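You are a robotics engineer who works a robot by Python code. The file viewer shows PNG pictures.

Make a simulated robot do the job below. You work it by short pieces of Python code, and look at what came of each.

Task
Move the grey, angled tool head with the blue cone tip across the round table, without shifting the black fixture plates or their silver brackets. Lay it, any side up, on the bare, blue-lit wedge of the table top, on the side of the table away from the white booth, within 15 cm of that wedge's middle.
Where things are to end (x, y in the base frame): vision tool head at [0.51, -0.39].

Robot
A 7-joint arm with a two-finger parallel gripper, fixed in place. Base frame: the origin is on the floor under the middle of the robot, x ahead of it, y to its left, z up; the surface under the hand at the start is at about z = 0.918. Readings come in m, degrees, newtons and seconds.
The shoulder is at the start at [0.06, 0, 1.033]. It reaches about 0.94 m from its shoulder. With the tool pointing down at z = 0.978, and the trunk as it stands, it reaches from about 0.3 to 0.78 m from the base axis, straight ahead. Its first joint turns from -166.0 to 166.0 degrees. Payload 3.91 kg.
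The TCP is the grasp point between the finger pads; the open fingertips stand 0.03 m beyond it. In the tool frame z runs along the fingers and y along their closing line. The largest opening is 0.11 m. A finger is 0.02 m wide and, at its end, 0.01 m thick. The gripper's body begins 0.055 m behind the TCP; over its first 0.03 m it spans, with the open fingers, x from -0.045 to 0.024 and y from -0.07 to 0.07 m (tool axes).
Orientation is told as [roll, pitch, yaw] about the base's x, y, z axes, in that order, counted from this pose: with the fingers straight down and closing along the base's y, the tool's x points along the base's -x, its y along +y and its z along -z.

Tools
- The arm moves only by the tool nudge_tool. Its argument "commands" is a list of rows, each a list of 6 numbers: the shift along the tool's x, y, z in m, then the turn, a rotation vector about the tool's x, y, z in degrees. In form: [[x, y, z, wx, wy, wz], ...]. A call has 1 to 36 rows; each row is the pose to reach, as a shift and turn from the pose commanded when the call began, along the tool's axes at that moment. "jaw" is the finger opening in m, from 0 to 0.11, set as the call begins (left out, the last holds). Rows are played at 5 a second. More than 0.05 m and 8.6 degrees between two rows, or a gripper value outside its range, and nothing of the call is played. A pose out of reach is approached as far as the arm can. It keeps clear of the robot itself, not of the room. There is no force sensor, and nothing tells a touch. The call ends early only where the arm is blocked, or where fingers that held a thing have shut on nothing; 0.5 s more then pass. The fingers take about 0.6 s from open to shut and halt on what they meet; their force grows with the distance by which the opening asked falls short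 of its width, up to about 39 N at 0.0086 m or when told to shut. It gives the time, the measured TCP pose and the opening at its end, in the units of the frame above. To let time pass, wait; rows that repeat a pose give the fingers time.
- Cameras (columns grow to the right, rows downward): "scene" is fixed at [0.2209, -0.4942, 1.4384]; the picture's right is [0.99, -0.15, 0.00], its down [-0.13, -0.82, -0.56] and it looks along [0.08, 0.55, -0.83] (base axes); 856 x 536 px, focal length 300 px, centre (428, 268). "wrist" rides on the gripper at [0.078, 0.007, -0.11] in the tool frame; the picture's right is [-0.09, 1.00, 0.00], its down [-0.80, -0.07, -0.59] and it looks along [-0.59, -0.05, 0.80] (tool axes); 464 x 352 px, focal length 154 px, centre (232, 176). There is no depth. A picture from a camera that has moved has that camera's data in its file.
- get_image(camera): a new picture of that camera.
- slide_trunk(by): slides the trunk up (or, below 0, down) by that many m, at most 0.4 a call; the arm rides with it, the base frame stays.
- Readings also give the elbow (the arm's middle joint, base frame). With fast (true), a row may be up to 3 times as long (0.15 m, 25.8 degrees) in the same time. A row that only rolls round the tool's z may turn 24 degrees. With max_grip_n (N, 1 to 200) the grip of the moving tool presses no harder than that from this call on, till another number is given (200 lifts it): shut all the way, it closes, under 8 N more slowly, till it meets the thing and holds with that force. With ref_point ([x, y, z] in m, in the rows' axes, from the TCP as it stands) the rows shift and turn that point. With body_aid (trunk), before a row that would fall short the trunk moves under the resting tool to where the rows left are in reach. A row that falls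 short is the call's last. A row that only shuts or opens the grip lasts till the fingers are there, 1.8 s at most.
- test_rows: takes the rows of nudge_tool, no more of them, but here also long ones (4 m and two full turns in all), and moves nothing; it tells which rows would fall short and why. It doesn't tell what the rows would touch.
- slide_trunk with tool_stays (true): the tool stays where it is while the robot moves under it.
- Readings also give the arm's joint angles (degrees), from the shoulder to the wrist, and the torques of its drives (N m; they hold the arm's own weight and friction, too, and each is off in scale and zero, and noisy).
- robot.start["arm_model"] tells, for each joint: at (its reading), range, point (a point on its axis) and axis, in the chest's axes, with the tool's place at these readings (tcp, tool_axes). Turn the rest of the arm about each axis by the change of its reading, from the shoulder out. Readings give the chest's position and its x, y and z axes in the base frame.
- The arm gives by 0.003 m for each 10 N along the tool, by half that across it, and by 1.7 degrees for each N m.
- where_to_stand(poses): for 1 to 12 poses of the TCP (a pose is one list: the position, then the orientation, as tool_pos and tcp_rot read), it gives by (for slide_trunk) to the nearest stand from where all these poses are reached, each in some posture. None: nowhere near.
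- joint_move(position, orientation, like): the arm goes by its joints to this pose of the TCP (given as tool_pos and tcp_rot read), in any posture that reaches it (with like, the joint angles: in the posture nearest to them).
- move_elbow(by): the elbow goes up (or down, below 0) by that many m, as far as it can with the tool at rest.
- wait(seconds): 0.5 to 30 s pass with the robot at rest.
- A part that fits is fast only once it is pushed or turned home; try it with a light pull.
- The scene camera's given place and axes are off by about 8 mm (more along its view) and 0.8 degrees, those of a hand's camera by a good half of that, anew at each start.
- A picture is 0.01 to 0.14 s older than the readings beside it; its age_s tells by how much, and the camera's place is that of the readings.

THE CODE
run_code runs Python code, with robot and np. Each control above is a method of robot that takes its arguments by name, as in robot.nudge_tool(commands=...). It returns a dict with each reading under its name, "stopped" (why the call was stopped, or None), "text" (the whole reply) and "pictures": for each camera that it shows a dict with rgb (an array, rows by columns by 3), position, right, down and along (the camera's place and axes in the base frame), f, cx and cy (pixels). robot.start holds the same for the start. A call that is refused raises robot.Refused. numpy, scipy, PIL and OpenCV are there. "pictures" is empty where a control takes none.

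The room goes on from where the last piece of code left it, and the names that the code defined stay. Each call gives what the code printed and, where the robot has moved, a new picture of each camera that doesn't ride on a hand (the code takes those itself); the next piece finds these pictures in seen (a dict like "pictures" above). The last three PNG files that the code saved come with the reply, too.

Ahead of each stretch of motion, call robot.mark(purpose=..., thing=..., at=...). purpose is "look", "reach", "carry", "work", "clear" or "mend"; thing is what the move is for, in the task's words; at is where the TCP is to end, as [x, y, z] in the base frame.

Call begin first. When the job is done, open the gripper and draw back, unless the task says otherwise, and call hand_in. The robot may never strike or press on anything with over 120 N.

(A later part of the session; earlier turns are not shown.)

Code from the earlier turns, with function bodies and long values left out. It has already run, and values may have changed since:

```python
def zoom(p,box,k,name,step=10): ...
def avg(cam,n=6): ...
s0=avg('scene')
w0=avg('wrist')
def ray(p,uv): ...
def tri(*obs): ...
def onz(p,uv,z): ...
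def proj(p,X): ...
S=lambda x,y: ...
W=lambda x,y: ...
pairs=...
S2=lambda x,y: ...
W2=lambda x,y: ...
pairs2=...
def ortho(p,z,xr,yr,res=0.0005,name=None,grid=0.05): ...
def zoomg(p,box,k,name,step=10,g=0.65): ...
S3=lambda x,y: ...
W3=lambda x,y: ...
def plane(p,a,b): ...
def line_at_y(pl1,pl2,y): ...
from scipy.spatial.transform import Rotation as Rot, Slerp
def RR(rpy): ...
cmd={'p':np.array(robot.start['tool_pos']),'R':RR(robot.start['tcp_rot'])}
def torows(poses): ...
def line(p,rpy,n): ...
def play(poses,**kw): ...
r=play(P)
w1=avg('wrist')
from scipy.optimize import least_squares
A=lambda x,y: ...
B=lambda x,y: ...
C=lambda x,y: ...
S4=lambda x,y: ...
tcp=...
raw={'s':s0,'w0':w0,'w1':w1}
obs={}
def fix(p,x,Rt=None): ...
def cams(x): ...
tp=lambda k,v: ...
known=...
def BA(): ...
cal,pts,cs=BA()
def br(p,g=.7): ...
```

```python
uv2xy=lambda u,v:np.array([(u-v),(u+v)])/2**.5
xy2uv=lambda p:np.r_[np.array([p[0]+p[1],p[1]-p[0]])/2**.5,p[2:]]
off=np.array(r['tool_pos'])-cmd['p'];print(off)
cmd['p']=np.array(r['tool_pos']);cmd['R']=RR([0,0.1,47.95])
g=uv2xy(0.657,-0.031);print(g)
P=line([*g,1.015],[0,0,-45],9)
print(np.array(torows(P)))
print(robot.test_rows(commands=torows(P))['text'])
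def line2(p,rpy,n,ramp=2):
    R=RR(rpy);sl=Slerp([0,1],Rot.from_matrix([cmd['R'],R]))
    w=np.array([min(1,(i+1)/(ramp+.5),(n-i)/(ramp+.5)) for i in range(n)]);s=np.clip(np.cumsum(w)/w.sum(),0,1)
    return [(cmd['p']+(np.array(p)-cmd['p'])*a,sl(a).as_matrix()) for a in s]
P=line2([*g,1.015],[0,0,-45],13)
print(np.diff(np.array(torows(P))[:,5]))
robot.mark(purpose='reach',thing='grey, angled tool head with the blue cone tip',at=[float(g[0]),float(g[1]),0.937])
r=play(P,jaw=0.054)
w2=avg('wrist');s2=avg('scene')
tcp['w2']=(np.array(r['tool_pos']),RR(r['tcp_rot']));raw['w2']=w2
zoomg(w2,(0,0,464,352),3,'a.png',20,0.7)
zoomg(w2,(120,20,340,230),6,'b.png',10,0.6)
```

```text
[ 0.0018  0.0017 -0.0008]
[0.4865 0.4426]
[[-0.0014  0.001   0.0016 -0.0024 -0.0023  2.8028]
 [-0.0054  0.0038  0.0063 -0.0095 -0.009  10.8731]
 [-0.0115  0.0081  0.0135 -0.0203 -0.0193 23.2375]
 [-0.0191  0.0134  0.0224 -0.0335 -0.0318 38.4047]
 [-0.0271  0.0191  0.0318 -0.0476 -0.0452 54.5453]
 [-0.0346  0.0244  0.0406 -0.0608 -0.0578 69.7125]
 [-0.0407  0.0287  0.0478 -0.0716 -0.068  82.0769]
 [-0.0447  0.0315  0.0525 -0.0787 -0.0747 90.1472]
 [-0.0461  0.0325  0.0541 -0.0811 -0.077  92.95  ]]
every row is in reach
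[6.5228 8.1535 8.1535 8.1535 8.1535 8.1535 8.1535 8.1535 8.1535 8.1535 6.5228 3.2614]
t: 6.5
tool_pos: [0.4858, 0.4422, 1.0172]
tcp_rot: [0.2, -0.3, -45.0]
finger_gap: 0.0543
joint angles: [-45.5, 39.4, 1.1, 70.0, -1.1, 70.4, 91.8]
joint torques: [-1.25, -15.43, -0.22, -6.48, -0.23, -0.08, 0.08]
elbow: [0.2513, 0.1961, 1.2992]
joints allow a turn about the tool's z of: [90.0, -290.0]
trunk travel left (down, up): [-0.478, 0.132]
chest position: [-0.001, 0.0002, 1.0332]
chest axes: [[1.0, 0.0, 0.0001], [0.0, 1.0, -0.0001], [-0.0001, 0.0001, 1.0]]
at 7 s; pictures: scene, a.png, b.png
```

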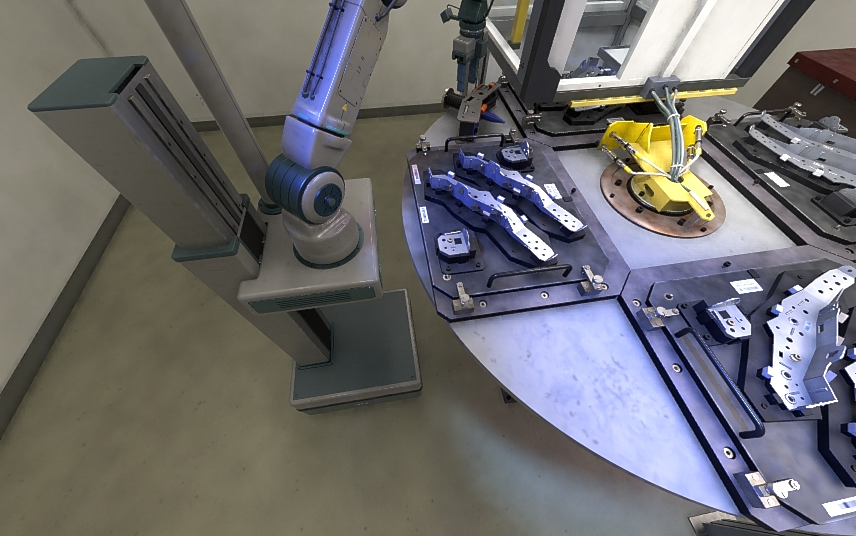

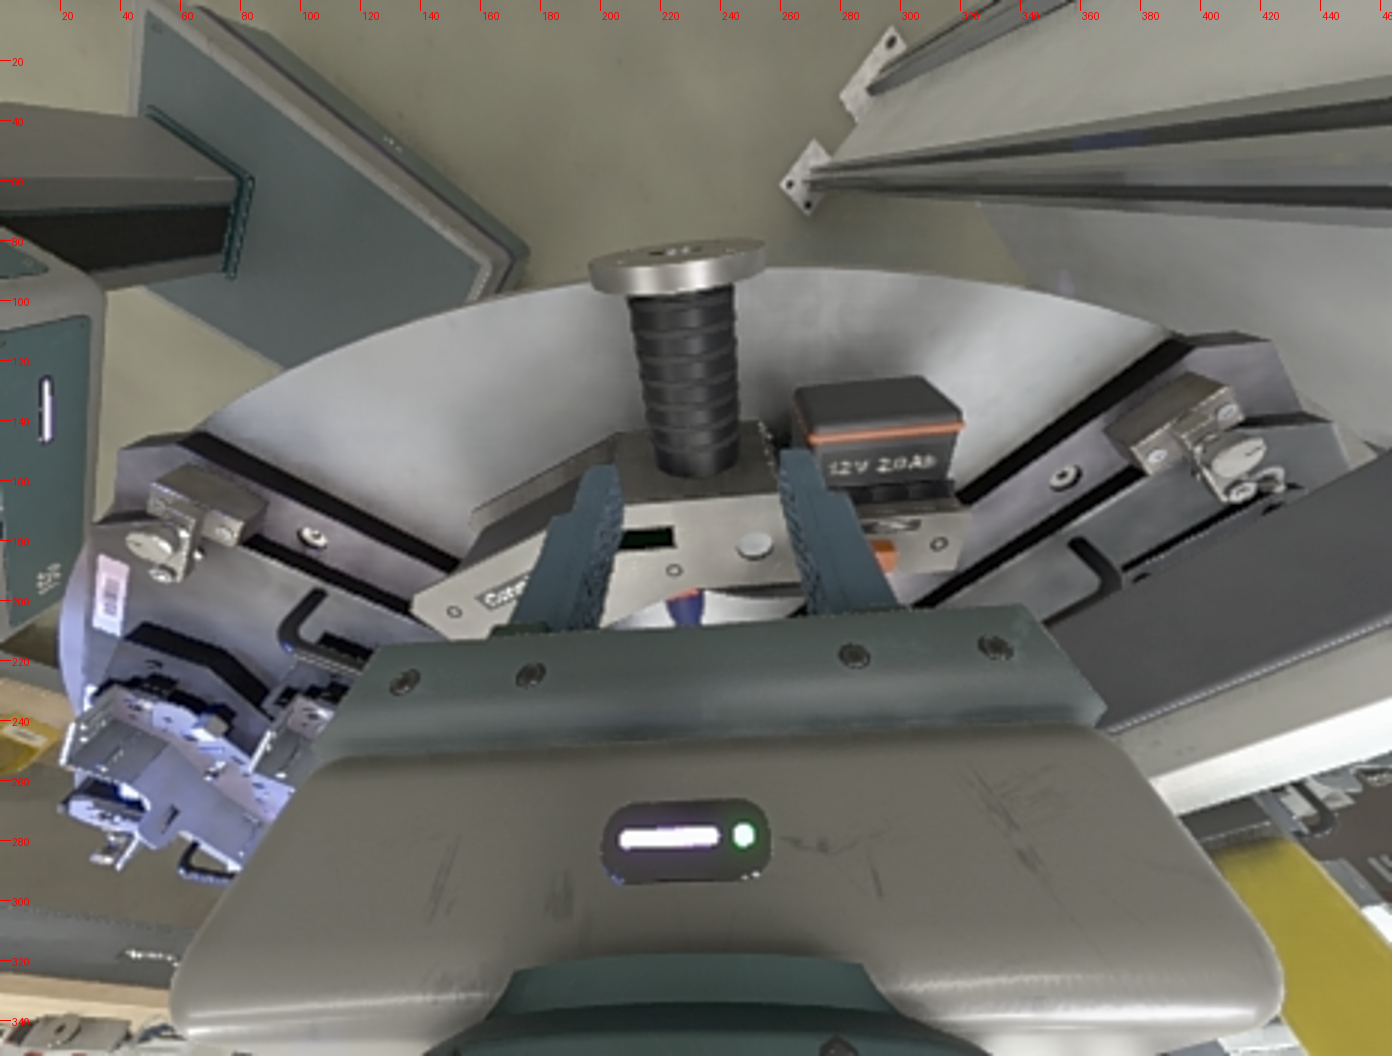

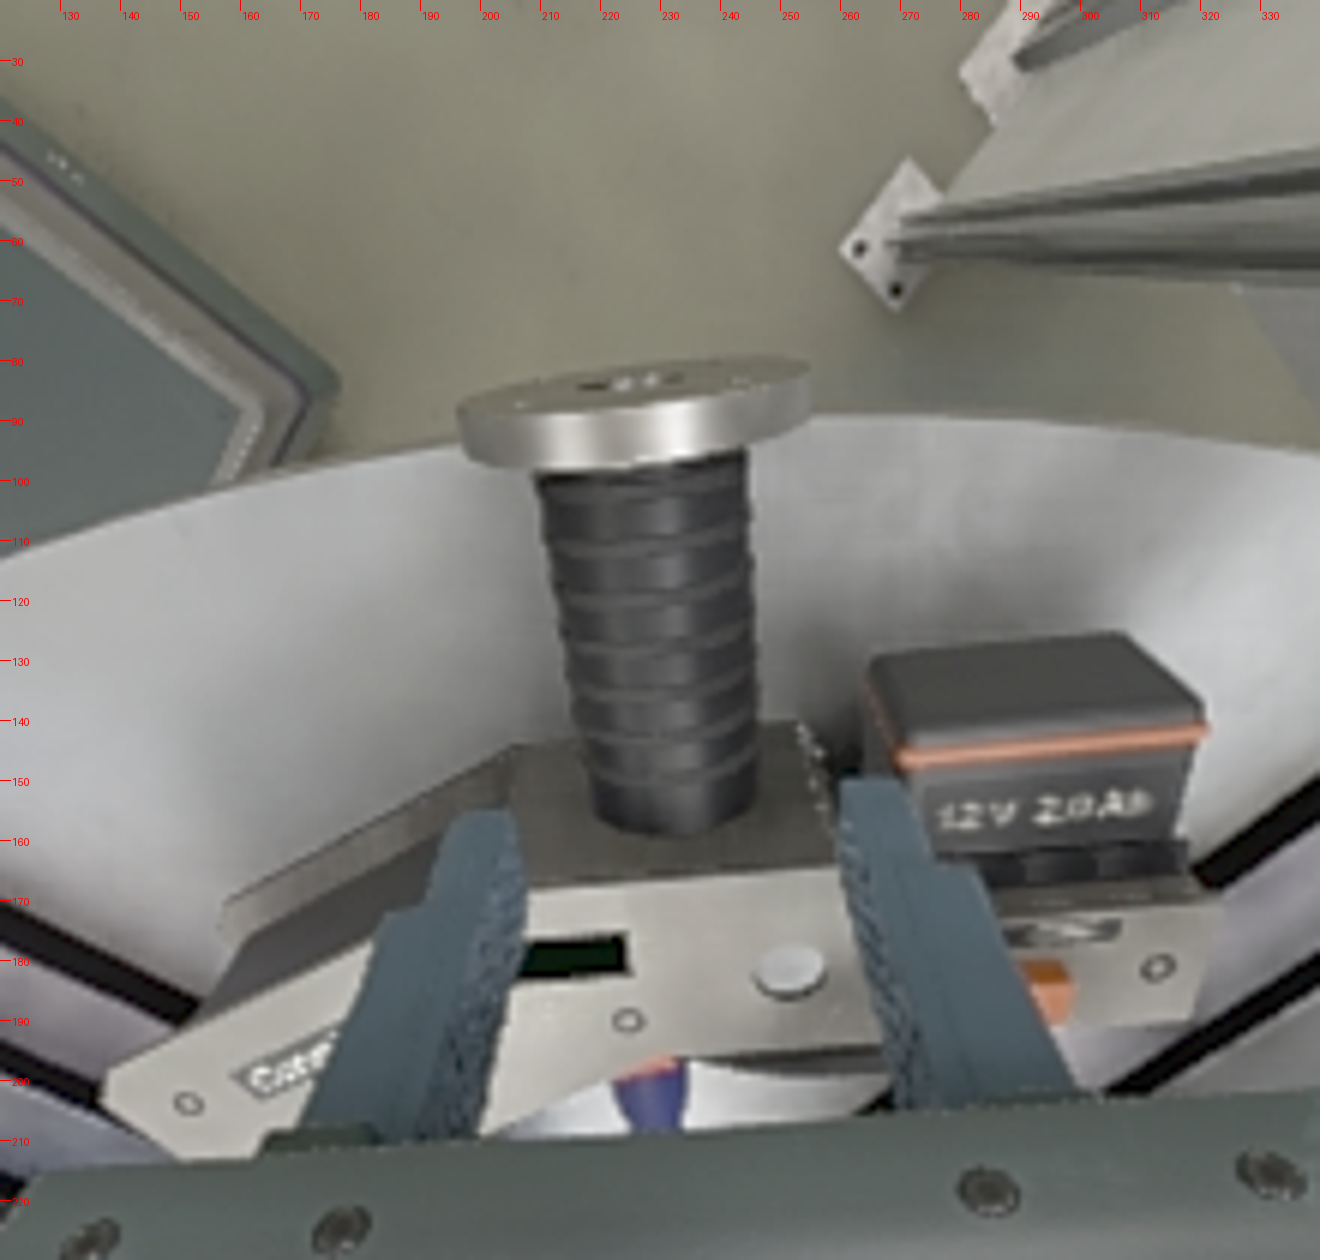

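```python
D=lambda x,y:(120+x/6,20+y/6)
obs['screw1']['w2']=D(188,1104);obs['screw4']['w2']=D(628,1020);obs['round']['w2']=D(789,972);obs['screw5']['w2']=D(1157,967)
obs['otop1']['w2']=D(902,761);obs['otop2']['w2']=D(1203,733)
obs['bs2']={'w0':C(1100,1001),'w2':(1064/3,477/3),'s':S4(607,638)}
obs['bs3']={'w0':C(585,163),'w2':(312/3,538/3)}
known+= [('w2',tp('w2',[.01,-.027,.03]),D(510,808),.7),('w2',tp('w2',[.01,.027,.03]),D(841,779),.7)]
cal,pts,cs=BA()
c=cs['w2']
print('tcp',xy2uv(tcp['w2'][0]))
for n,q,z in [('edge',D(530,888),.969),('edge',D(835,866),.969),('botedge',D(515,745),.897),('botedge',D(798,719),.897),('L',D(541,520),.934),('R',D(750,500),.934),('L',D(586,770),.934),('R',D(758,755),.934),('bat',D(893,761),.953),('bat',D(865,670),.915),('fl',D(458,420),.934),('fl',D(810,385),.934)]:
    print(n,xy2uv(onz(c,q,z)))
for n,q,z in [('tipin',D(841,779),.9872),('tipout',D(900,776),.9872),('tipinL',D(510,808),.9872),('tipoutL',D(452,814),.9872)]:
    print(n,xy2uv(onz(c,q,z)))
def ontoolx(p,k,q,x):
    o,d=ray(p,q);R=tcp[k][1];o=R.T@(o-tcp[k][0]);d=R.T@d;return o+d*(x-o[0])/d[0]
for q in [D(900,776),D(935,866),D(975,868),D(1075,1090),D(385,915),D(425,905)]: print(ontoolx(c,'w2',q,.01))
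```

```text
[-0.0009  0.0097 -0.0093 -0.0026 -0.0006 -0.0079  0.006  -0.0018  0.0022 -0.0007 -0.0011  0.0051] 37.129973005597584
screw1 [0.4472 0.3056 0.9715] [0.1, 0.4, 0.3, 0.3]
screw2 [0.4813 0.3254 0.971 ] [0.1, 0.1, 0.0]
screw3 [0.4727 0.3846 0.9712] [0.1, 0.1, 0.1]
screw4 [0.5122 0.3929 0.9712] [0.2, 0.0, 0.1, 0.1]
sq [0.4899 0.3978 0.9717] [0.3, 0.1, 0.1]
round [0.5302 0.4255 0.9712] [0.1, 0.1, 0.1, 0.0]
knob [0.5707 0.4574 0.9776] [0.2, 0.1, 0.2]
tip [0.581  0.3209 0.9353] [0.3, 0.2, 0.2]
label [0.4642 0.342  0.9715] [0.2, 0.2, 0.2]
outer [0.4649 0.3965 0.9722] [0.3, 0.5, 0.6]
sqA [ 0.3407 -0.1177  0.9611] [0.1, 0.1]
sqB [0.5532 0.1427 0.9609] [0.2, 0.2]
hole1 [ 0.4791 -0.1241  0.9586] [0.0, 0.0]
hole2 [ 0.4873 -0.1618  0.9638] [0.1, 0.1]
hole3 [ 0.494  -0.1815  0.9662] [0.1, 0.1]
pink [0.4555 0.1425 0.9648] [0.1, 0.1]
pink2 [0.3682 0.0827 0.9651] [0.3, 0.1]
wedge [ 0.6285 -0.2701  0.9127] [0.1, 0.2]
pin [0.6625 0.0199 0.9287] [0.1, 0.1]
lab [0.6093 0.0217 0.9296] [0.1, 0.1]
patch [ 0.6316 -0.0108  0.9309] [0.0, 0.0]
screw5 [0.5899 0.4766 0.9714] [0.0, 0.1, 0.1]
inner [0.5263 0.39   0.9685] [0.4, 0.3]
c1 [0.4294 0.3041 0.9715] [0.3, 0.2]
c2 [0.4324 0.2929 0.9693] [0.2, 0.2]
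c3 [0.476  0.2773 0.9699] [0.0, 0.0]
c4 [0.487  0.2835 0.9706] [0.0, 0.0]
bush [0.6128 0.1868 0.9289] [0.1, 0.0]
bolt1 [0.5272 0.178  0.9406] [1.3, 0.2]
bolt2 [0.5869 0.1789 0.9405] [1.0, 0.2]
brass [0.5829 0.2992 1.0929] [1.0, 0.6, 0.5]
basescrew [0.6568 0.408  0.9174] [0.3, 0.2, 0.4]
post [0.585  0.2767 1.0299] [0.7, 0.3, 1.2]
post2 [0.5845 0.2477 1.0292] [0.1, 0.4]
joint [0.6923 0.2115 0.912 ] [0.2, 0.1, 0.2]
otop1 [0.5184 0.4718 0.9566] [0.9, 0.2, 0.8, 0.7]
otop2 [0.5596 0.5131 0.9575] [0.6, 0.8, 0.6, 0.2]
conn [0.5346 0.3834 0.9555] [0.1, 0.0, 0.3]
wedge1 [0.6254 0.2673 0.9171] [0.2, 0.4]
bs2 [0.6584 0.5336 0.9166] [0.2, 0.1, 0.4]
bs3 [0.3661 0.2398 0.9152] [0.1, 0.1]
[2.1628 0.5522]
[2.425  0.2664]
[-0.2343 -1.032 ]
[-0.5444  0.2036]
[-0.3377 -0.4198]
[-0.5349  0.0406]
[-0.5869  0.6174]
[1.1916 0.2561]
[-0.4267  0.5406]
tcp [ 0.6562 -0.0308  1.0172]
edge [ 0.6241 -0.0487  0.969 ]
edge [ 0.6857 -0.0494  0.969 ]
botedge [ 0.6113 -0.0498  0.897 ]
botedge [ 0.6866 -0.0497  0.897 ]
L [0.6336 0.0126 0.934 ]
R [0.674  0.0124 0.934 ]
L [ 0.6343 -0.0408  0.934 ]
R [ 0.6735 -0.0408  0.934 ]
bat [ 0.6997 -0.0355  0.953 ]
bat [ 0.7004 -0.0309  0.915 ]
fl [0.6217 0.0309 0.934 ]
fl [0.6855 0.0303 0.934 ]
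tipin [ 0.6837 -0.0205  0.9872]
tipout [ 0.6934 -0.0209  0.9872]
tipinL [ 0.6282 -0.0205  0.9872]
tipoutL [ 0.6182 -0.0207  0.9872]
[0.01   0.0372 0.0303]
[0.01   0.0366 0.0025]
[0.01   0.0418 0.0012]
[ 0.01    0.0409 -0.0413]
[ 0.01   -0.0425  0.0012]
[ 0.01   -0.037   0.0029]
at 7 s; pictures: none, as the robot has not moved
```

```python
cmd['p']=np.array([0.4858,0.4422,1.0165])
g=uv2xy(0.654,-0.0352);print(g)
robot.mark(purpose='reach',thing='grey, angled tool head with the blue cone tip',at=[float(g[0]),float(g[1]),0.938])
r=play(line2([*g,0.938],[0,0,-45],6),jaw=0.05)
def snap(k):
    w=avg('wrist');tcp[k]=(np.array(r['tool_pos']),RR(r['tcp_rot']));return fix(w,cal,tcp[k][1])
w3=snap('w3');print(xy2uv(np.array(r['tool_pos'])))
zoomg(w3,(0,0,464,352),3,'a.png',20,0.7)
s3=avg('scene');zoomg(s3,(420,10,560,160),7,'b.png',10,0.7)
```

```text
[0.4873 0.4376]
t: 8.3
tool_pos: [0.486, 0.4379, 0.9383]
tcp_rot: [0.1, -0.3, -45.0]
finger_gap: 0.0503
joint angles: [-45.3, 43.1, 0.9, 76.6, -1.1, 60.2, 91.4]
joint torques: [-1.56, -15.74, -0.1, -6.28, -0.09, 0.0, 0.11]
elbow: [0.2612, 0.2054, 1.2835]
joints allow a turn about the tool's z of: [110.0, -300.0]
trunk travel left (down, up): [-0.478, 0.132]
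chest position: [-0.0009, 0.0003, 1.0332]
chest axes: [[1.0, 0.0, 0.0], [0.0, 1.0, -0.0002], [0.0, 0.0002, 1.0]]
[ 0.6533 -0.034   0.9383]
at 8 s; pictures: scene, a.png, b.png
```

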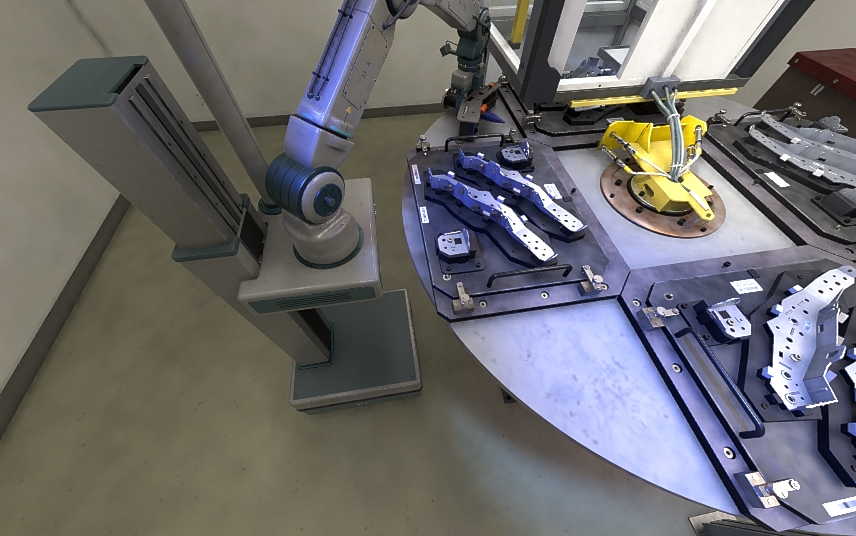

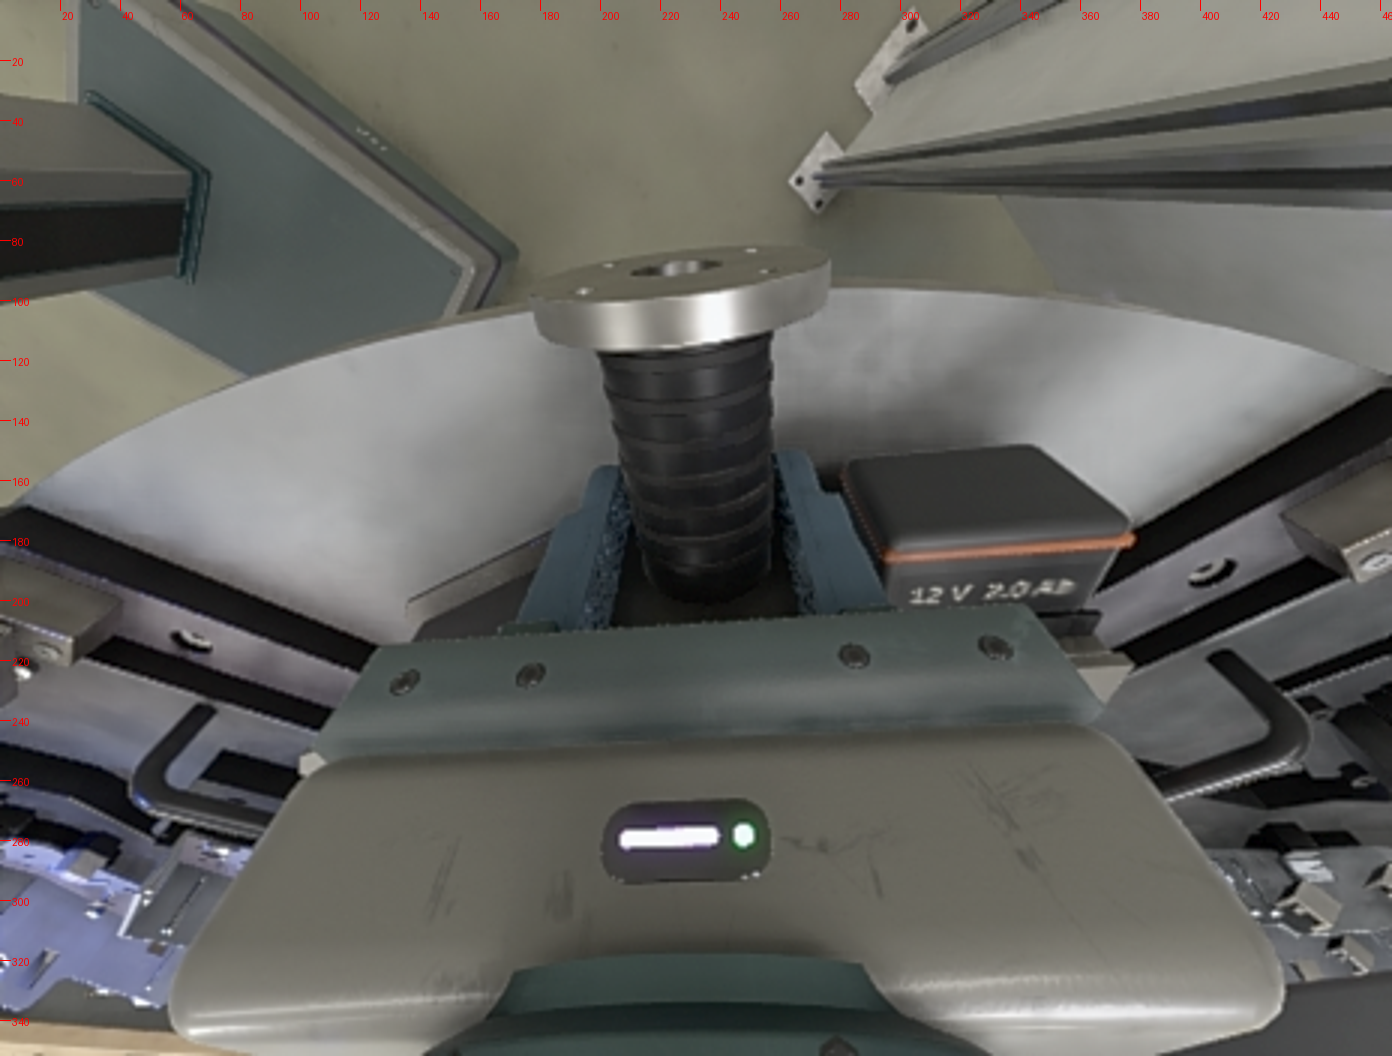

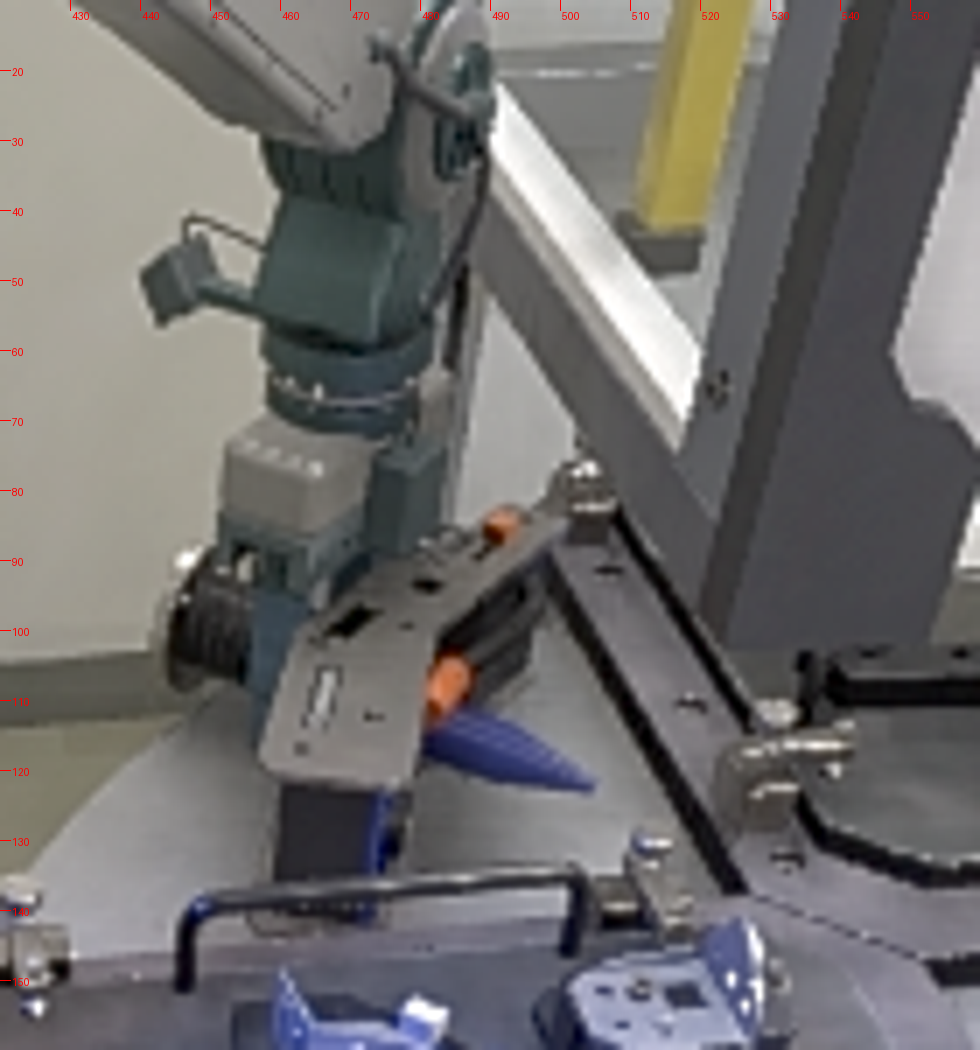

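```python
thing='grey, angled tool head with the blue cone tip'
G=cmd['p'].copy();tq0=np.array(r['joint torques'])
r=play([(cmd['p'].copy(),cmd['R'].copy())],jaw=0.0)
Gm=np.array(r['tool_pos'])
w4=snap('w4')
if 0.03<r['finger_gap']<0.044:
    robot.mark(purpose='carry',thing=thing,at=[0.49,-0.41,0.938])
    ds=[(0,0,.004),(-.001,.001,.013),(-.007,.002,.023),(-.02,.002,.031),(-.037,.002,.036),(-.05,.002,.042),(-.055,.002,.047)]
    r=play([(G+np.array(d),cmd['R'].copy()) for d in ds])
    w5=snap('w5')
    zoomg(w4,(0,0,464,352),2,'c.png',20,0.7)
    zoomg(w5,(0,0,464,352),3,'a.png',20,0.7)
    s5=avg('scene');zoomg(s5,(400,10,540,160),7,'b.png',10,0.7)
```

```text
t: 8.8
tool_pos: [0.4863, 0.4384, 0.9384]
tcp_rot: [0.2, -0.3, -45.0]
finger_gap: 0.0396
joint angles: [-45.3, 43.1, 0.9, 76.6, -1.0, 60.1, 91.4]
joint torques: [-1.13, -15.13, -0.86, -5.47, -0.29, 0.32, 0.11]
elbow: [0.2597, 0.207, 1.2843]
joints allow a turn about the tool's z of: [110.0, -300.0]
trunk travel left (down, up): [-0.478, 0.132]
chest position: [-0.0008, 0.0005, 1.0332]
chest axes: [[1.0, 0.0001, -0.0001], [-0.0001, 1.0, -0.0004], [0.0001, 0.0004, 1.0]]
t: 11.3
tool_pos: [0.4326, 0.4389, 0.9827]
tcp_rot: [0.1, 0.2, -45.0]
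finger_gap: 0.0396
joint angles: [-48.8, 35.0, 1.2, 83.5, -0.7, 61.5, 95.2]
joint torques: [-1.3, -19.73, -0.44, -10.96, -0.76, 0.08, 0.1]
elbow: [0.2227, 0.1903, 1.3214]
joints allow a turn about the tool's z of: [110.0, -300.0]
trunk travel left (down, up): [-0.478, 0.132]
chest position: [-0.0006, 0.0011, 1.0327]
chest axes: [[1.0, 0.0, -0.0008], [0.0, 1.0, -0.0009], [0.0008, 0.0009, 1.0]]
at 11 s; pictures: scene, c.png, a.png, b.png
```

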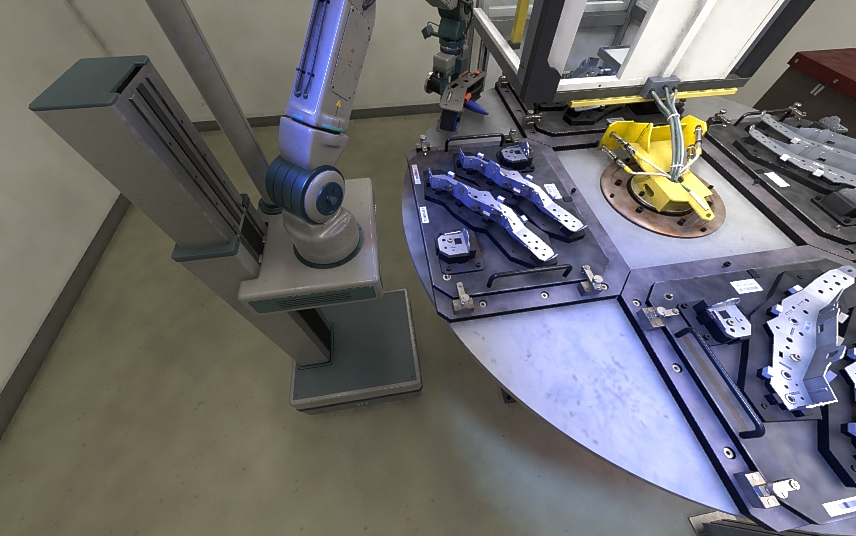

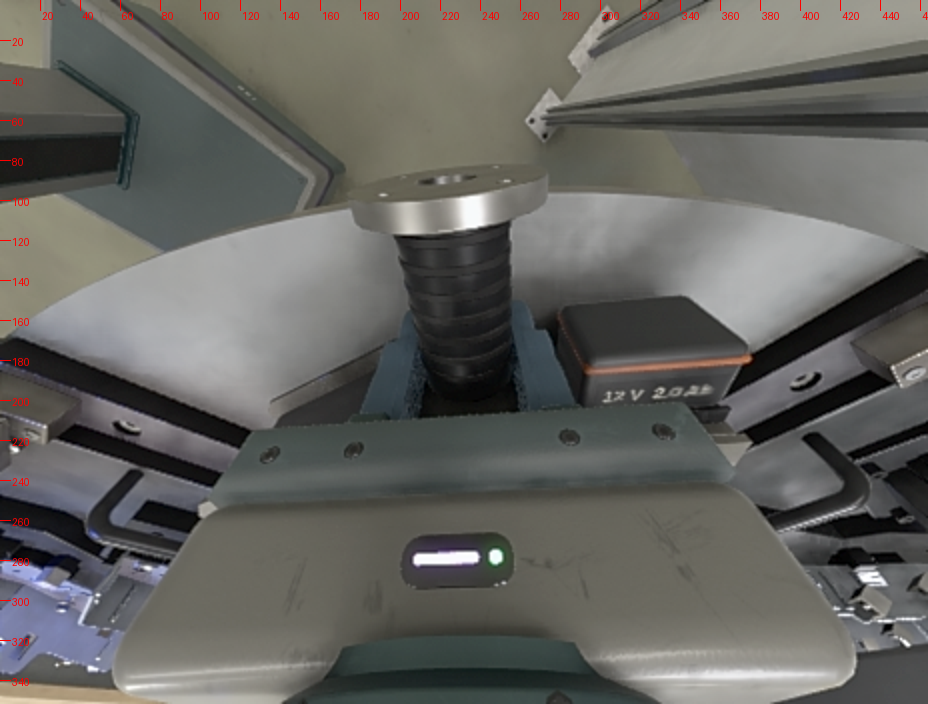

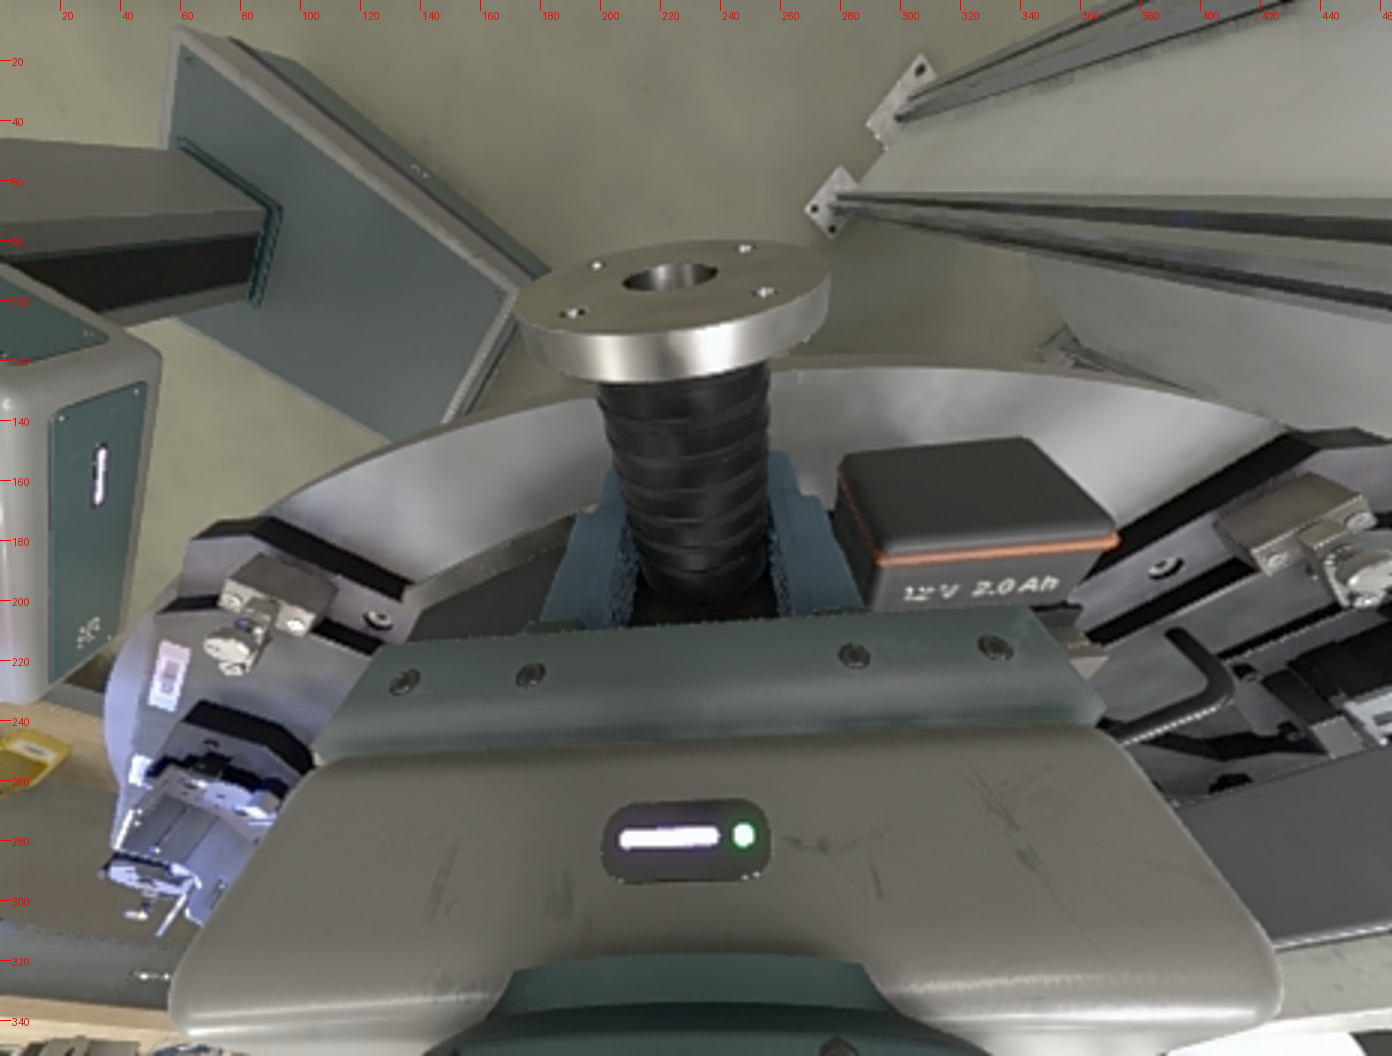

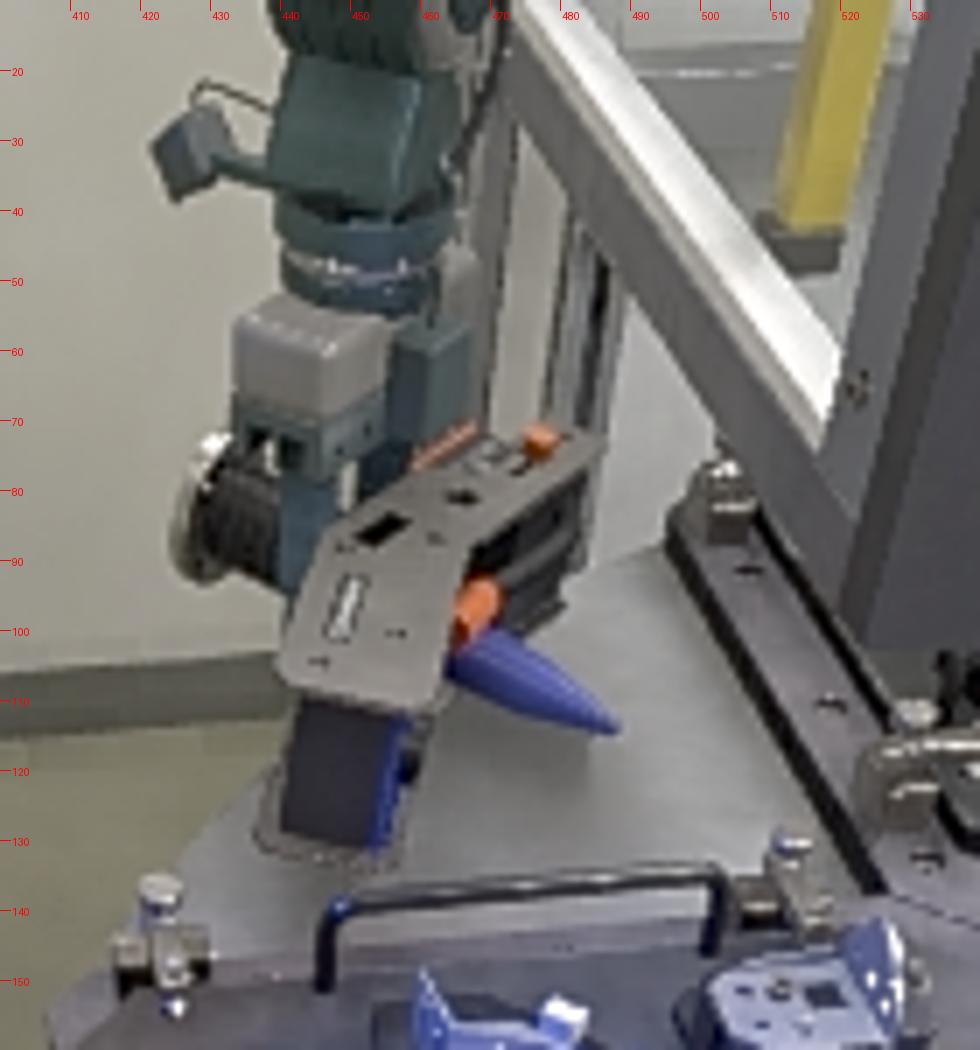

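```python
S5=lambda x,y:(400+x/7,10+y/7)
sc=lambda p:fix(p,cal)
# object points in the start (base) frame
fl=tri((cs['w2'],D(632,381)),(w3,(677/3,268/3)));print('flange',xy2uv(fl[0]),fl[1])
pts['fl']=onz(w3,(677/3,268/3),.935);print(xy2uv(pts['fl']))
pts['b1']=onz(w3,(890/3,555/3),.957);pts['b2']=onz(w3,(1133/3,540/3),.957)
def fitpose(ob,k):
    p,R=tcp[k];Rg=tcp['w4'][1];pg=tcp['w4'][0]
    def world(x,X): return p+R@(Rot.from_rotvec(x[3:]).apply(Rg.T@(X-pg))+x[:3])
    so=least_squares(lambda x:np.concatenate([proj(c,world(x,pts[n]))-uv for n,c,uv in ob]),np.zeros(6),x_scale=.01)
    print('shift',so.x[:3],'rot',np.degrees(so.x[3:]),'res',so.fun.round(1))
    return so.x,lambda X:world(so.x,X)
c=sc(s5)
x5,f5=fitpose([('tip',c,S5(620,728)),('screw1',c,S5(320,662)),('screw2',c,S5(396,633)),('screw3',c,S5(345,547)),('screw4',c,S5(436,538)),('round',c,S5(462,497)),('knob',c,S5(540,438)),
('fl',w5,(671/3,277/3)),('b1',w5,(879/3,558/3)),('b2',w5,(1117/3,541/3))],'w5')
print(f5(pts['tip']),f5(np.array([.476,.277,.899])),f5(np.array([.608,.473,.971])))
ortho(sc(s5),0.899,(0.25,0.75),(-0.68,-0.18),0.0005,'a.png')
```

```text
flange [0.6521 0.0306 0.8996] [0.0004, 0.0004]
[0.6533 0.0352 0.935 ]
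shift [-0.0011 -0.001   0.001 ] rot [0.7851 4.1336 0.3268] res [ 0.4 -0.5 -0.  -0.   0.1  0.   0.1  0.5  0.1  0.2  0.1  0.   0.2  0.5 -0.4 -0.4  0.7  0.1 -0.4  0.3]
[0.5261 0.3198 0.9668] [0.4185 0.278  0.9357] [0.5565 0.47   1.0075]
at 11 s; pictures: a.png
```

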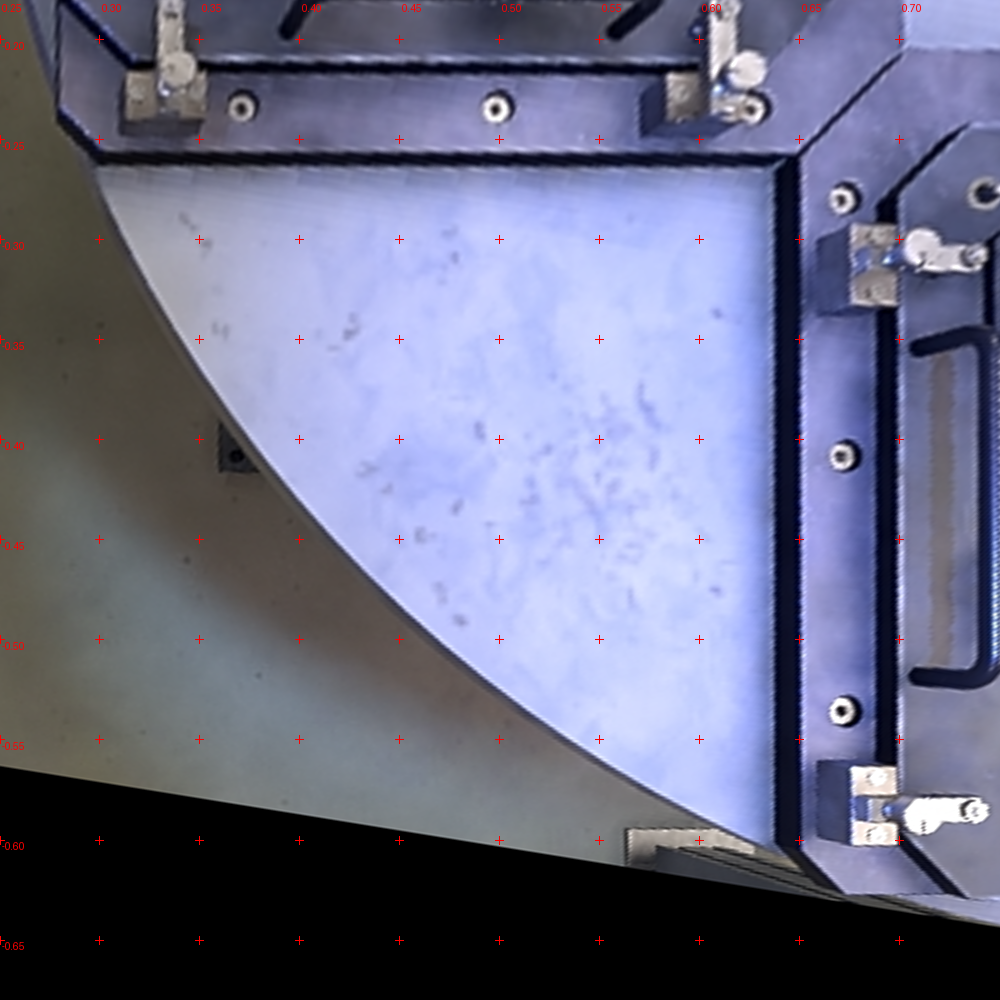

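```python
foot=np.array([(0.4294,0.3041),(0.4324,0.2929),(0.476,0.2773),(0.487,0.2835),(0.515,0.36),(0.581,0.321),(0.535,0.385),(0.585,0.435),(0.608,0.473),(0.588,0.492),(0.56,0.516),(0.516,0.473),uv2xy(.674,-.048),uv2xy(.674,.027),uv2xy(.686,.027),uv2xy(.686,.036),uv2xy(.621,.036),uv2xy(.621,.027),uv2xy(.634,.027),uv2xy(.634,-.048),(0.465,0.397)])-Gm[:2]
com=np.array([.507,.405])-Gm[:2]
def r2(a): a=np.radians(a);return np.array([[np.cos(a),-np.sin(a)],[np.sin(a),np.cos(a)]])
for a in range(-150,151,15):
    F=foot@r2(a).T;best=(-9,)
    for x in np.arange(.42,.6,.002):
        for y in np.arange(-.5,-.3,.002):
            Q=F+[x,y];m=min((-.265-Q[:,1]).min(),(.635-Q[:,0]).min(),(.657-np.hypot(Q[:,0]-.9,Q[:,1])).min())
            if m>best[0]: best=(m,x,y)
    print(a,np.array(best),'com',np.array(best[1:])+r2(a)@com)
```

```text
-150 [-0.004  0.562 -0.414] com [ 0.5274 -0.3954]
-135 [ 0.002  0.562 -0.408] com [ 0.5237 -0.399 ]
-120 [ 0.0076  0.55   -0.392 ] com [ 0.5107 -0.3932]
-105 [ 0.0084  0.55   -0.366 ] com [ 0.5124 -0.3774]
-90 [ 0.0103  0.546  -0.348 ] com [ 0.5126 -0.3687]
-75 [ 0.0044  0.536  -0.348 ] com [ 0.5091 -0.3766]
-60 [-0.0011  0.532  -0.34  ] com [ 0.5134 -0.3746]
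-45 [-0.0035  0.528  -0.332 ] com [ 0.519  -0.3703]
-30 [-0.0076  0.518  -0.334 ] com [ 0.5192 -0.3733]
-15 [-0.0066  0.514  -0.336 ] com [ 0.5254 -0.3736]
0 [-0.0007  0.514  -0.342 ] com [ 0.5347 -0.3754]
15 [ 0.0011  0.512  -0.362 ] com [ 0.5406 -0.3889]
30 [ 0.0043  0.49   -0.374 ] com [ 0.5246 -0.3926]
45 [ 0.009  0.476 -0.386] com [ 0.5143 -0.395 ]
60 [ 0.0043  0.48   -0.392 ] com [ 0.5193 -0.3908]
75 [ 0.0026  0.478  -0.396 ] com [ 0.5156 -0.3846]
90 [ 0.0033  0.47   -0.39  ] com [ 0.5034 -0.3693]
105 [ 0.0027  0.474  -0.39  ] com [ 0.5009 -0.3614]
120 [-0.0017  0.482  -0.404 ] com [ 0.5006 -0.3694]
135 [-0.0024  0.496  -0.414 ] com [ 0.505  -0.3757]
150 [-0.002  0.516 -0.414] com [ 0.5148 -0.3747]
at 11 s; pictures: none, as the robot has not moved
```

```python
for a in (-90,-95,-100,-105,-110,-115):
    F=foot@r2(a).T
    x=.635-.02-F[:,0].max();y=-.265-.02-F[:,1].max();Q=F+[x,y];m=.657-np.hypot(Q[:,0]-.9,Q[:,1])
    print(a,round(x,3),round(y,3),'rim margins',m[[0,1,2,3,5,8]],'com',np.array([x,y])+r2(a)@com)
from scipy.interpolate import BSpline
def curve(ctrl,n,ramp=4):
    ctrl=np.array(ctrl);k=3;t=np.r_[[0]*k,np.linspace(0,1,len(ctrl)-k+1),[1]*k]
    Z=BSpline(t,ctrl,k)(np.linspace(0,1,2000));L=np.r_[0,np.cumsum(np.linalg.norm(np.diff(Z,axis=0),axis=1))]
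    w=np.array([min(1,(i+1)/(ramp+.5),(n-i)/(ramp+.5)) for i in range(n)]);s=np.clip(np.cumsum(w)/w.sum(),0,1)
    return np.stack([np.interp(s*L[-1],L,Z[:,j]) for j in range(3)],1),s
goal=np.array([0.536,-0.36]);turn=-92
p0=cmd['p']
Z,s=curve([p0,p0+[-.002,0,.06],[.428,.43,1.105],[.428,.30,1.105],[.435,.12,1.105],[.48,-.15,1.105],[*(goal+[-.003,.015]),1.10],[*goal,1.03],[*goal,.975]],29)
Rend=RR([0,0,-45+turn])@Rot.from_rotvec([-.5,-4.1,0],degrees=True).as_matrix()
sl=Slerp([0,1],Rot.from_matrix([cmd['R'],Rend]))
ss=np.clip((s-.12)/.76,0,1);ss=.5*ss+.5*(ss*ss*(3-2*ss))
P=[(z,sl(a).as_matrix()) for z,a in zip(Z,ss)]
for (z,R),a in zip(P,ss):
    Q=foot@r2(a*turn).T+z[:2]
    db=np.hypot(np.maximum(.584-Q[:,0],0),np.maximum(.247-Q[:,1],0)).min()
    print(z,round(a*turn),'booth %.3f'%db,'y %.3f %.3f'%(Q[:,1].min(),Q[:,1].max()),'x %.3f %.3f'%(Q[:,0].min(),Q[:,0].max()),'bottom %.3f'%(z[2]-.05))
print(np.linalg.norm(np.diff(Z,axis=0),axis=1).max())
print(robot.test_rows(commands=torows(P))['text'])
print('bracket tops',tri((cs['s'],S2(365,113)),(cs['w0'],W2(1115,252))),tri((cs['s'],S2(945,745)),(cs['w0'],W2(405,610))))
```

```text
-90 0.537 -0.358 rim margins [ 0.0762  0.065   0.0286  0.0275 -0.0026  0.0762] com [ 0.504  -0.3783]
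-95 0.541 -0.355 rim margins [0.091  0.0801 0.0417 0.0398 0.0031 0.072 ] com [ 0.5057 -0.3728]
-100 0.539 -0.364 rim margins [ 0.0961  0.0857  0.0452  0.0423 -0.0018  0.056 ] com [ 0.5028 -0.3789]
-105 0.538 -0.375 rim margins [ 0.1017  0.0917  0.0495  0.0455 -0.0059  0.0401] com [ 0.5008 -0.3861]
-110 0.538 -0.385 rim margins [ 0.108   0.0986  0.0548  0.0498 -0.0087  0.025 ] com [ 0.4996 -0.3934]
-115 0.538 -0.395 rim margins [ 0.1154  0.1067  0.0617  0.0557 -0.0096  0.0117] com [ 0.4993 -0.4   ]
[0.4321 0.4395 0.9935] 0 booth 0.030 y 0.278 0.517 x 0.359 0.554 bottom 0.944
[0.4315 0.4392 1.0106] 0 booth 0.031 y 0.278 0.517 x 0.359 0.553 bottom 0.961
[0.4306 0.4374 1.0362] 0 booth 0.032 y 0.276 0.515 x 0.358 0.552 bottom 0.986
[0.4294 0.429  1.0692] 0 booth 0.033 y 0.268 0.507 x 0.357 0.551 bottom 1.019
[0.4284 0.4015 1.0947] 0 booth 0.034 y 0.240 0.479 x 0.356 0.550 bottom 1.045
[0.4282 0.364  1.1029] -3 booth 0.032 y 0.204 0.438 x 0.357 0.552 bottom 1.053
[0.4285 0.3256 1.1048] -7 booth 0.031 y 0.167 0.400 x 0.356 0.553 bottom 1.055
[0.4293 0.2871 1.105 ] -11 booth 0.029 y 0.131 0.363 x 0.348 0.555 bottom 1.055
[0.4304 0.2487 1.105 ] -15 booth 0.027 y 0.096 0.325 x 0.340 0.557 bottom 1.055
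[0.4323 0.2102 1.105 ] -20 booth 0.044 y 0.063 0.287 x 0.331 0.558 bottom 1.055
[0.4348 0.1719 1.105 ] -26 booth 0.062 y 0.025 0.248 x 0.323 0.560 bottom 1.055
[0.4383 0.1335 1.105 ] -31 booth 0.095 y -0.016 0.209 x 0.317 0.560 bottom 1.055
[0.4425 0.0953 1.105 ] -37 booth 0.139 y -0.055 0.169 x 0.312 0.560 bottom 1.055
[0.4474 0.0571 1.105 ] -43 booth 0.160 y -0.093 0.128 x 0.309 0.560 bottom 1.055
[0.453 0.019 1.105] -49 booth 0.186 y -0.129 0.091 x 0.308 0.560 bottom 1.055
[ 0.4591 -0.019   1.1049] -55 booth 0.218 y -0.164 0.056 x 0.309 0.565 bottom 1.055
[ 0.4656 -0.0569  1.1048] -61 booth 0.255 y -0.197 0.019 x 0.312 0.569 bottom 1.055
[ 0.4727 -0.0947  1.1045] -66 booth 0.289 y -0.229 -0.018 x 0.318 0.573 bottom 1.055
[ 0.4803 -0.1324  1.1042] -72 booth 0.319 y -0.259 -0.055 x 0.324 0.577 bottom 1.054
[ 0.4884 -0.17    1.1037] -77 booth 0.351 y -0.289 -0.093 x 0.329 0.581 bottom 1.054
[ 0.4971 -0.2075  1.1026] -81 booth 0.386 y -0.322 -0.132 x 0.336 0.585 bottom 1.053
[ 0.5063 -0.2448  1.1001] -85 booth 0.421 y -0.363 -0.170 x 0.345 0.590 bottom 1.050
[ 0.5158 -0.2816  1.0947] -89 booth 0.458 y -0.403 -0.208 x 0.354 0.595 bottom 1.045
[ 0.5251 -0.317   1.083 ] -92 booth 0.493 y -0.440 -0.245 x 0.364 0.601 bottom 1.033
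[ 0.5323 -0.3446  1.0579] -92 booth 0.520 y -0.467 -0.273 x 0.372 0.607 bottom 1.008
[ 0.5351 -0.3562  1.0261] -92 booth 0.532 y -0.479 -0.285 x 0.374 0.610 bottom 0.976
[ 0.5358 -0.3593  1.0006] -92 booth 0.535 y -0.482 -0.288 x 0.375 0.611 bottom 0.951
[ 0.536  -0.3599  0.9836] -92 booth 0.536 y -0.483 -0.288 x 0.375 0.611 bottom 0.934
[ 0.536 -0.36   0.975] -92 booth 0.536 y -0.483 -0.288 x 0.375 0.611 bottom 0.925
0.03847844307098316
every row is in reach
bracket tops (array([0.4041, 0.1504, 0.981 ]), [0.0005, 0.0005]) (array([ 0.5161, -0.1895,  0.9746]), [0.0005, 0.0005])
at 11 s; pictures: scene
```

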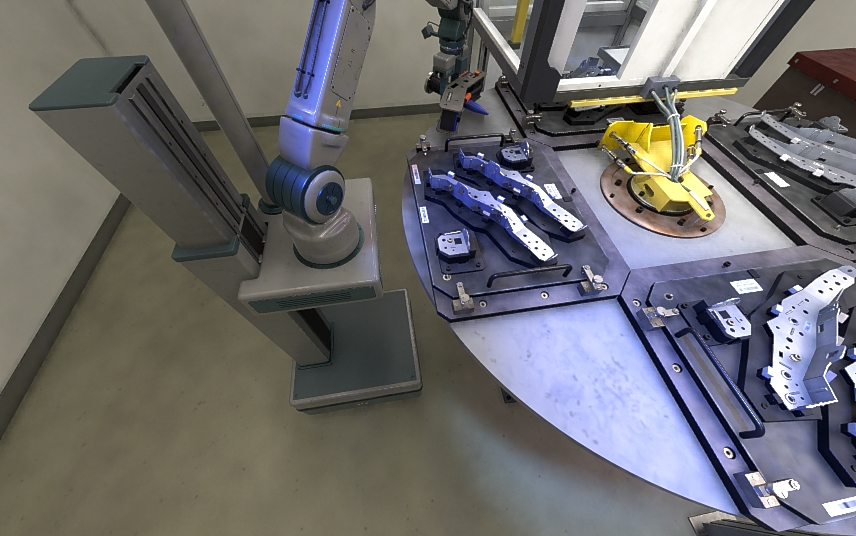

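```python
goal=np.array([0.541,-0.358]);turn=-96
Z,s=curve([p0,p0+[-.003,0,.06],[.425,.43,1.10],[.424,.30,1.10],[.432,.12,1.10],[.48,-.15,1.10],[*(goal+[-.003,.015]),1.095],[*goal,1.03],[*goal,.975]],29)
Rend=RR([0,0,-45+turn])@Rot.from_rotvec([-.5,-4.1,0],degrees=True).as_matrix()
sl=Slerp([0,1],Rot.from_matrix([cmd['R'],Rend]))
ss=np.clip((s-.12)/.76,0,1);ss=.5*ss+.5*(ss*ss*(3-2*ss))
P=[(z,sl(a).as_matrix()) for z,a in zip(Z,ss)]
robot.mark(purpose='carry',thing=thing,at=[0.541,-0.358,0.938])
r=play(P)
w6=snap('w6');s6=avg('scene')
zoomg(w6,(0,0,464,352),3,'a.png',20,0.8)
zoomg(s6,(470,250,720,480),5,'b.png',20,0.8)
```

```text
t: 17.8
tool_pos: [0.5398, -0.3594, 0.9734]
tcp_rot: [0.7, -3.6, -141.2]
finger_gap: 0.0396
joint angles: [16.7, 43.0, -31.7, 77.2, 19.1, 65.5, 92.0]
joint torques: [-1.15, -19.83, -7.76, -10.46, -1.14, -0.05, 0.12]
elbow: [0.324, -0.0993, 1.2907]
joints allow a turn about the tool's z of: [100.0, -300.0]
trunk travel left (down, up): [-0.478, 0.132]
chest position: [0.0003, -0.0011, 1.0323]
chest axes: [[1.0, 0.0001, -0.0009], [-0.0001, 1.0, 0.0006], [0.0009, -0.0006, 1.0]]
at 18 s; pictures: scene, a.png, b.png
```

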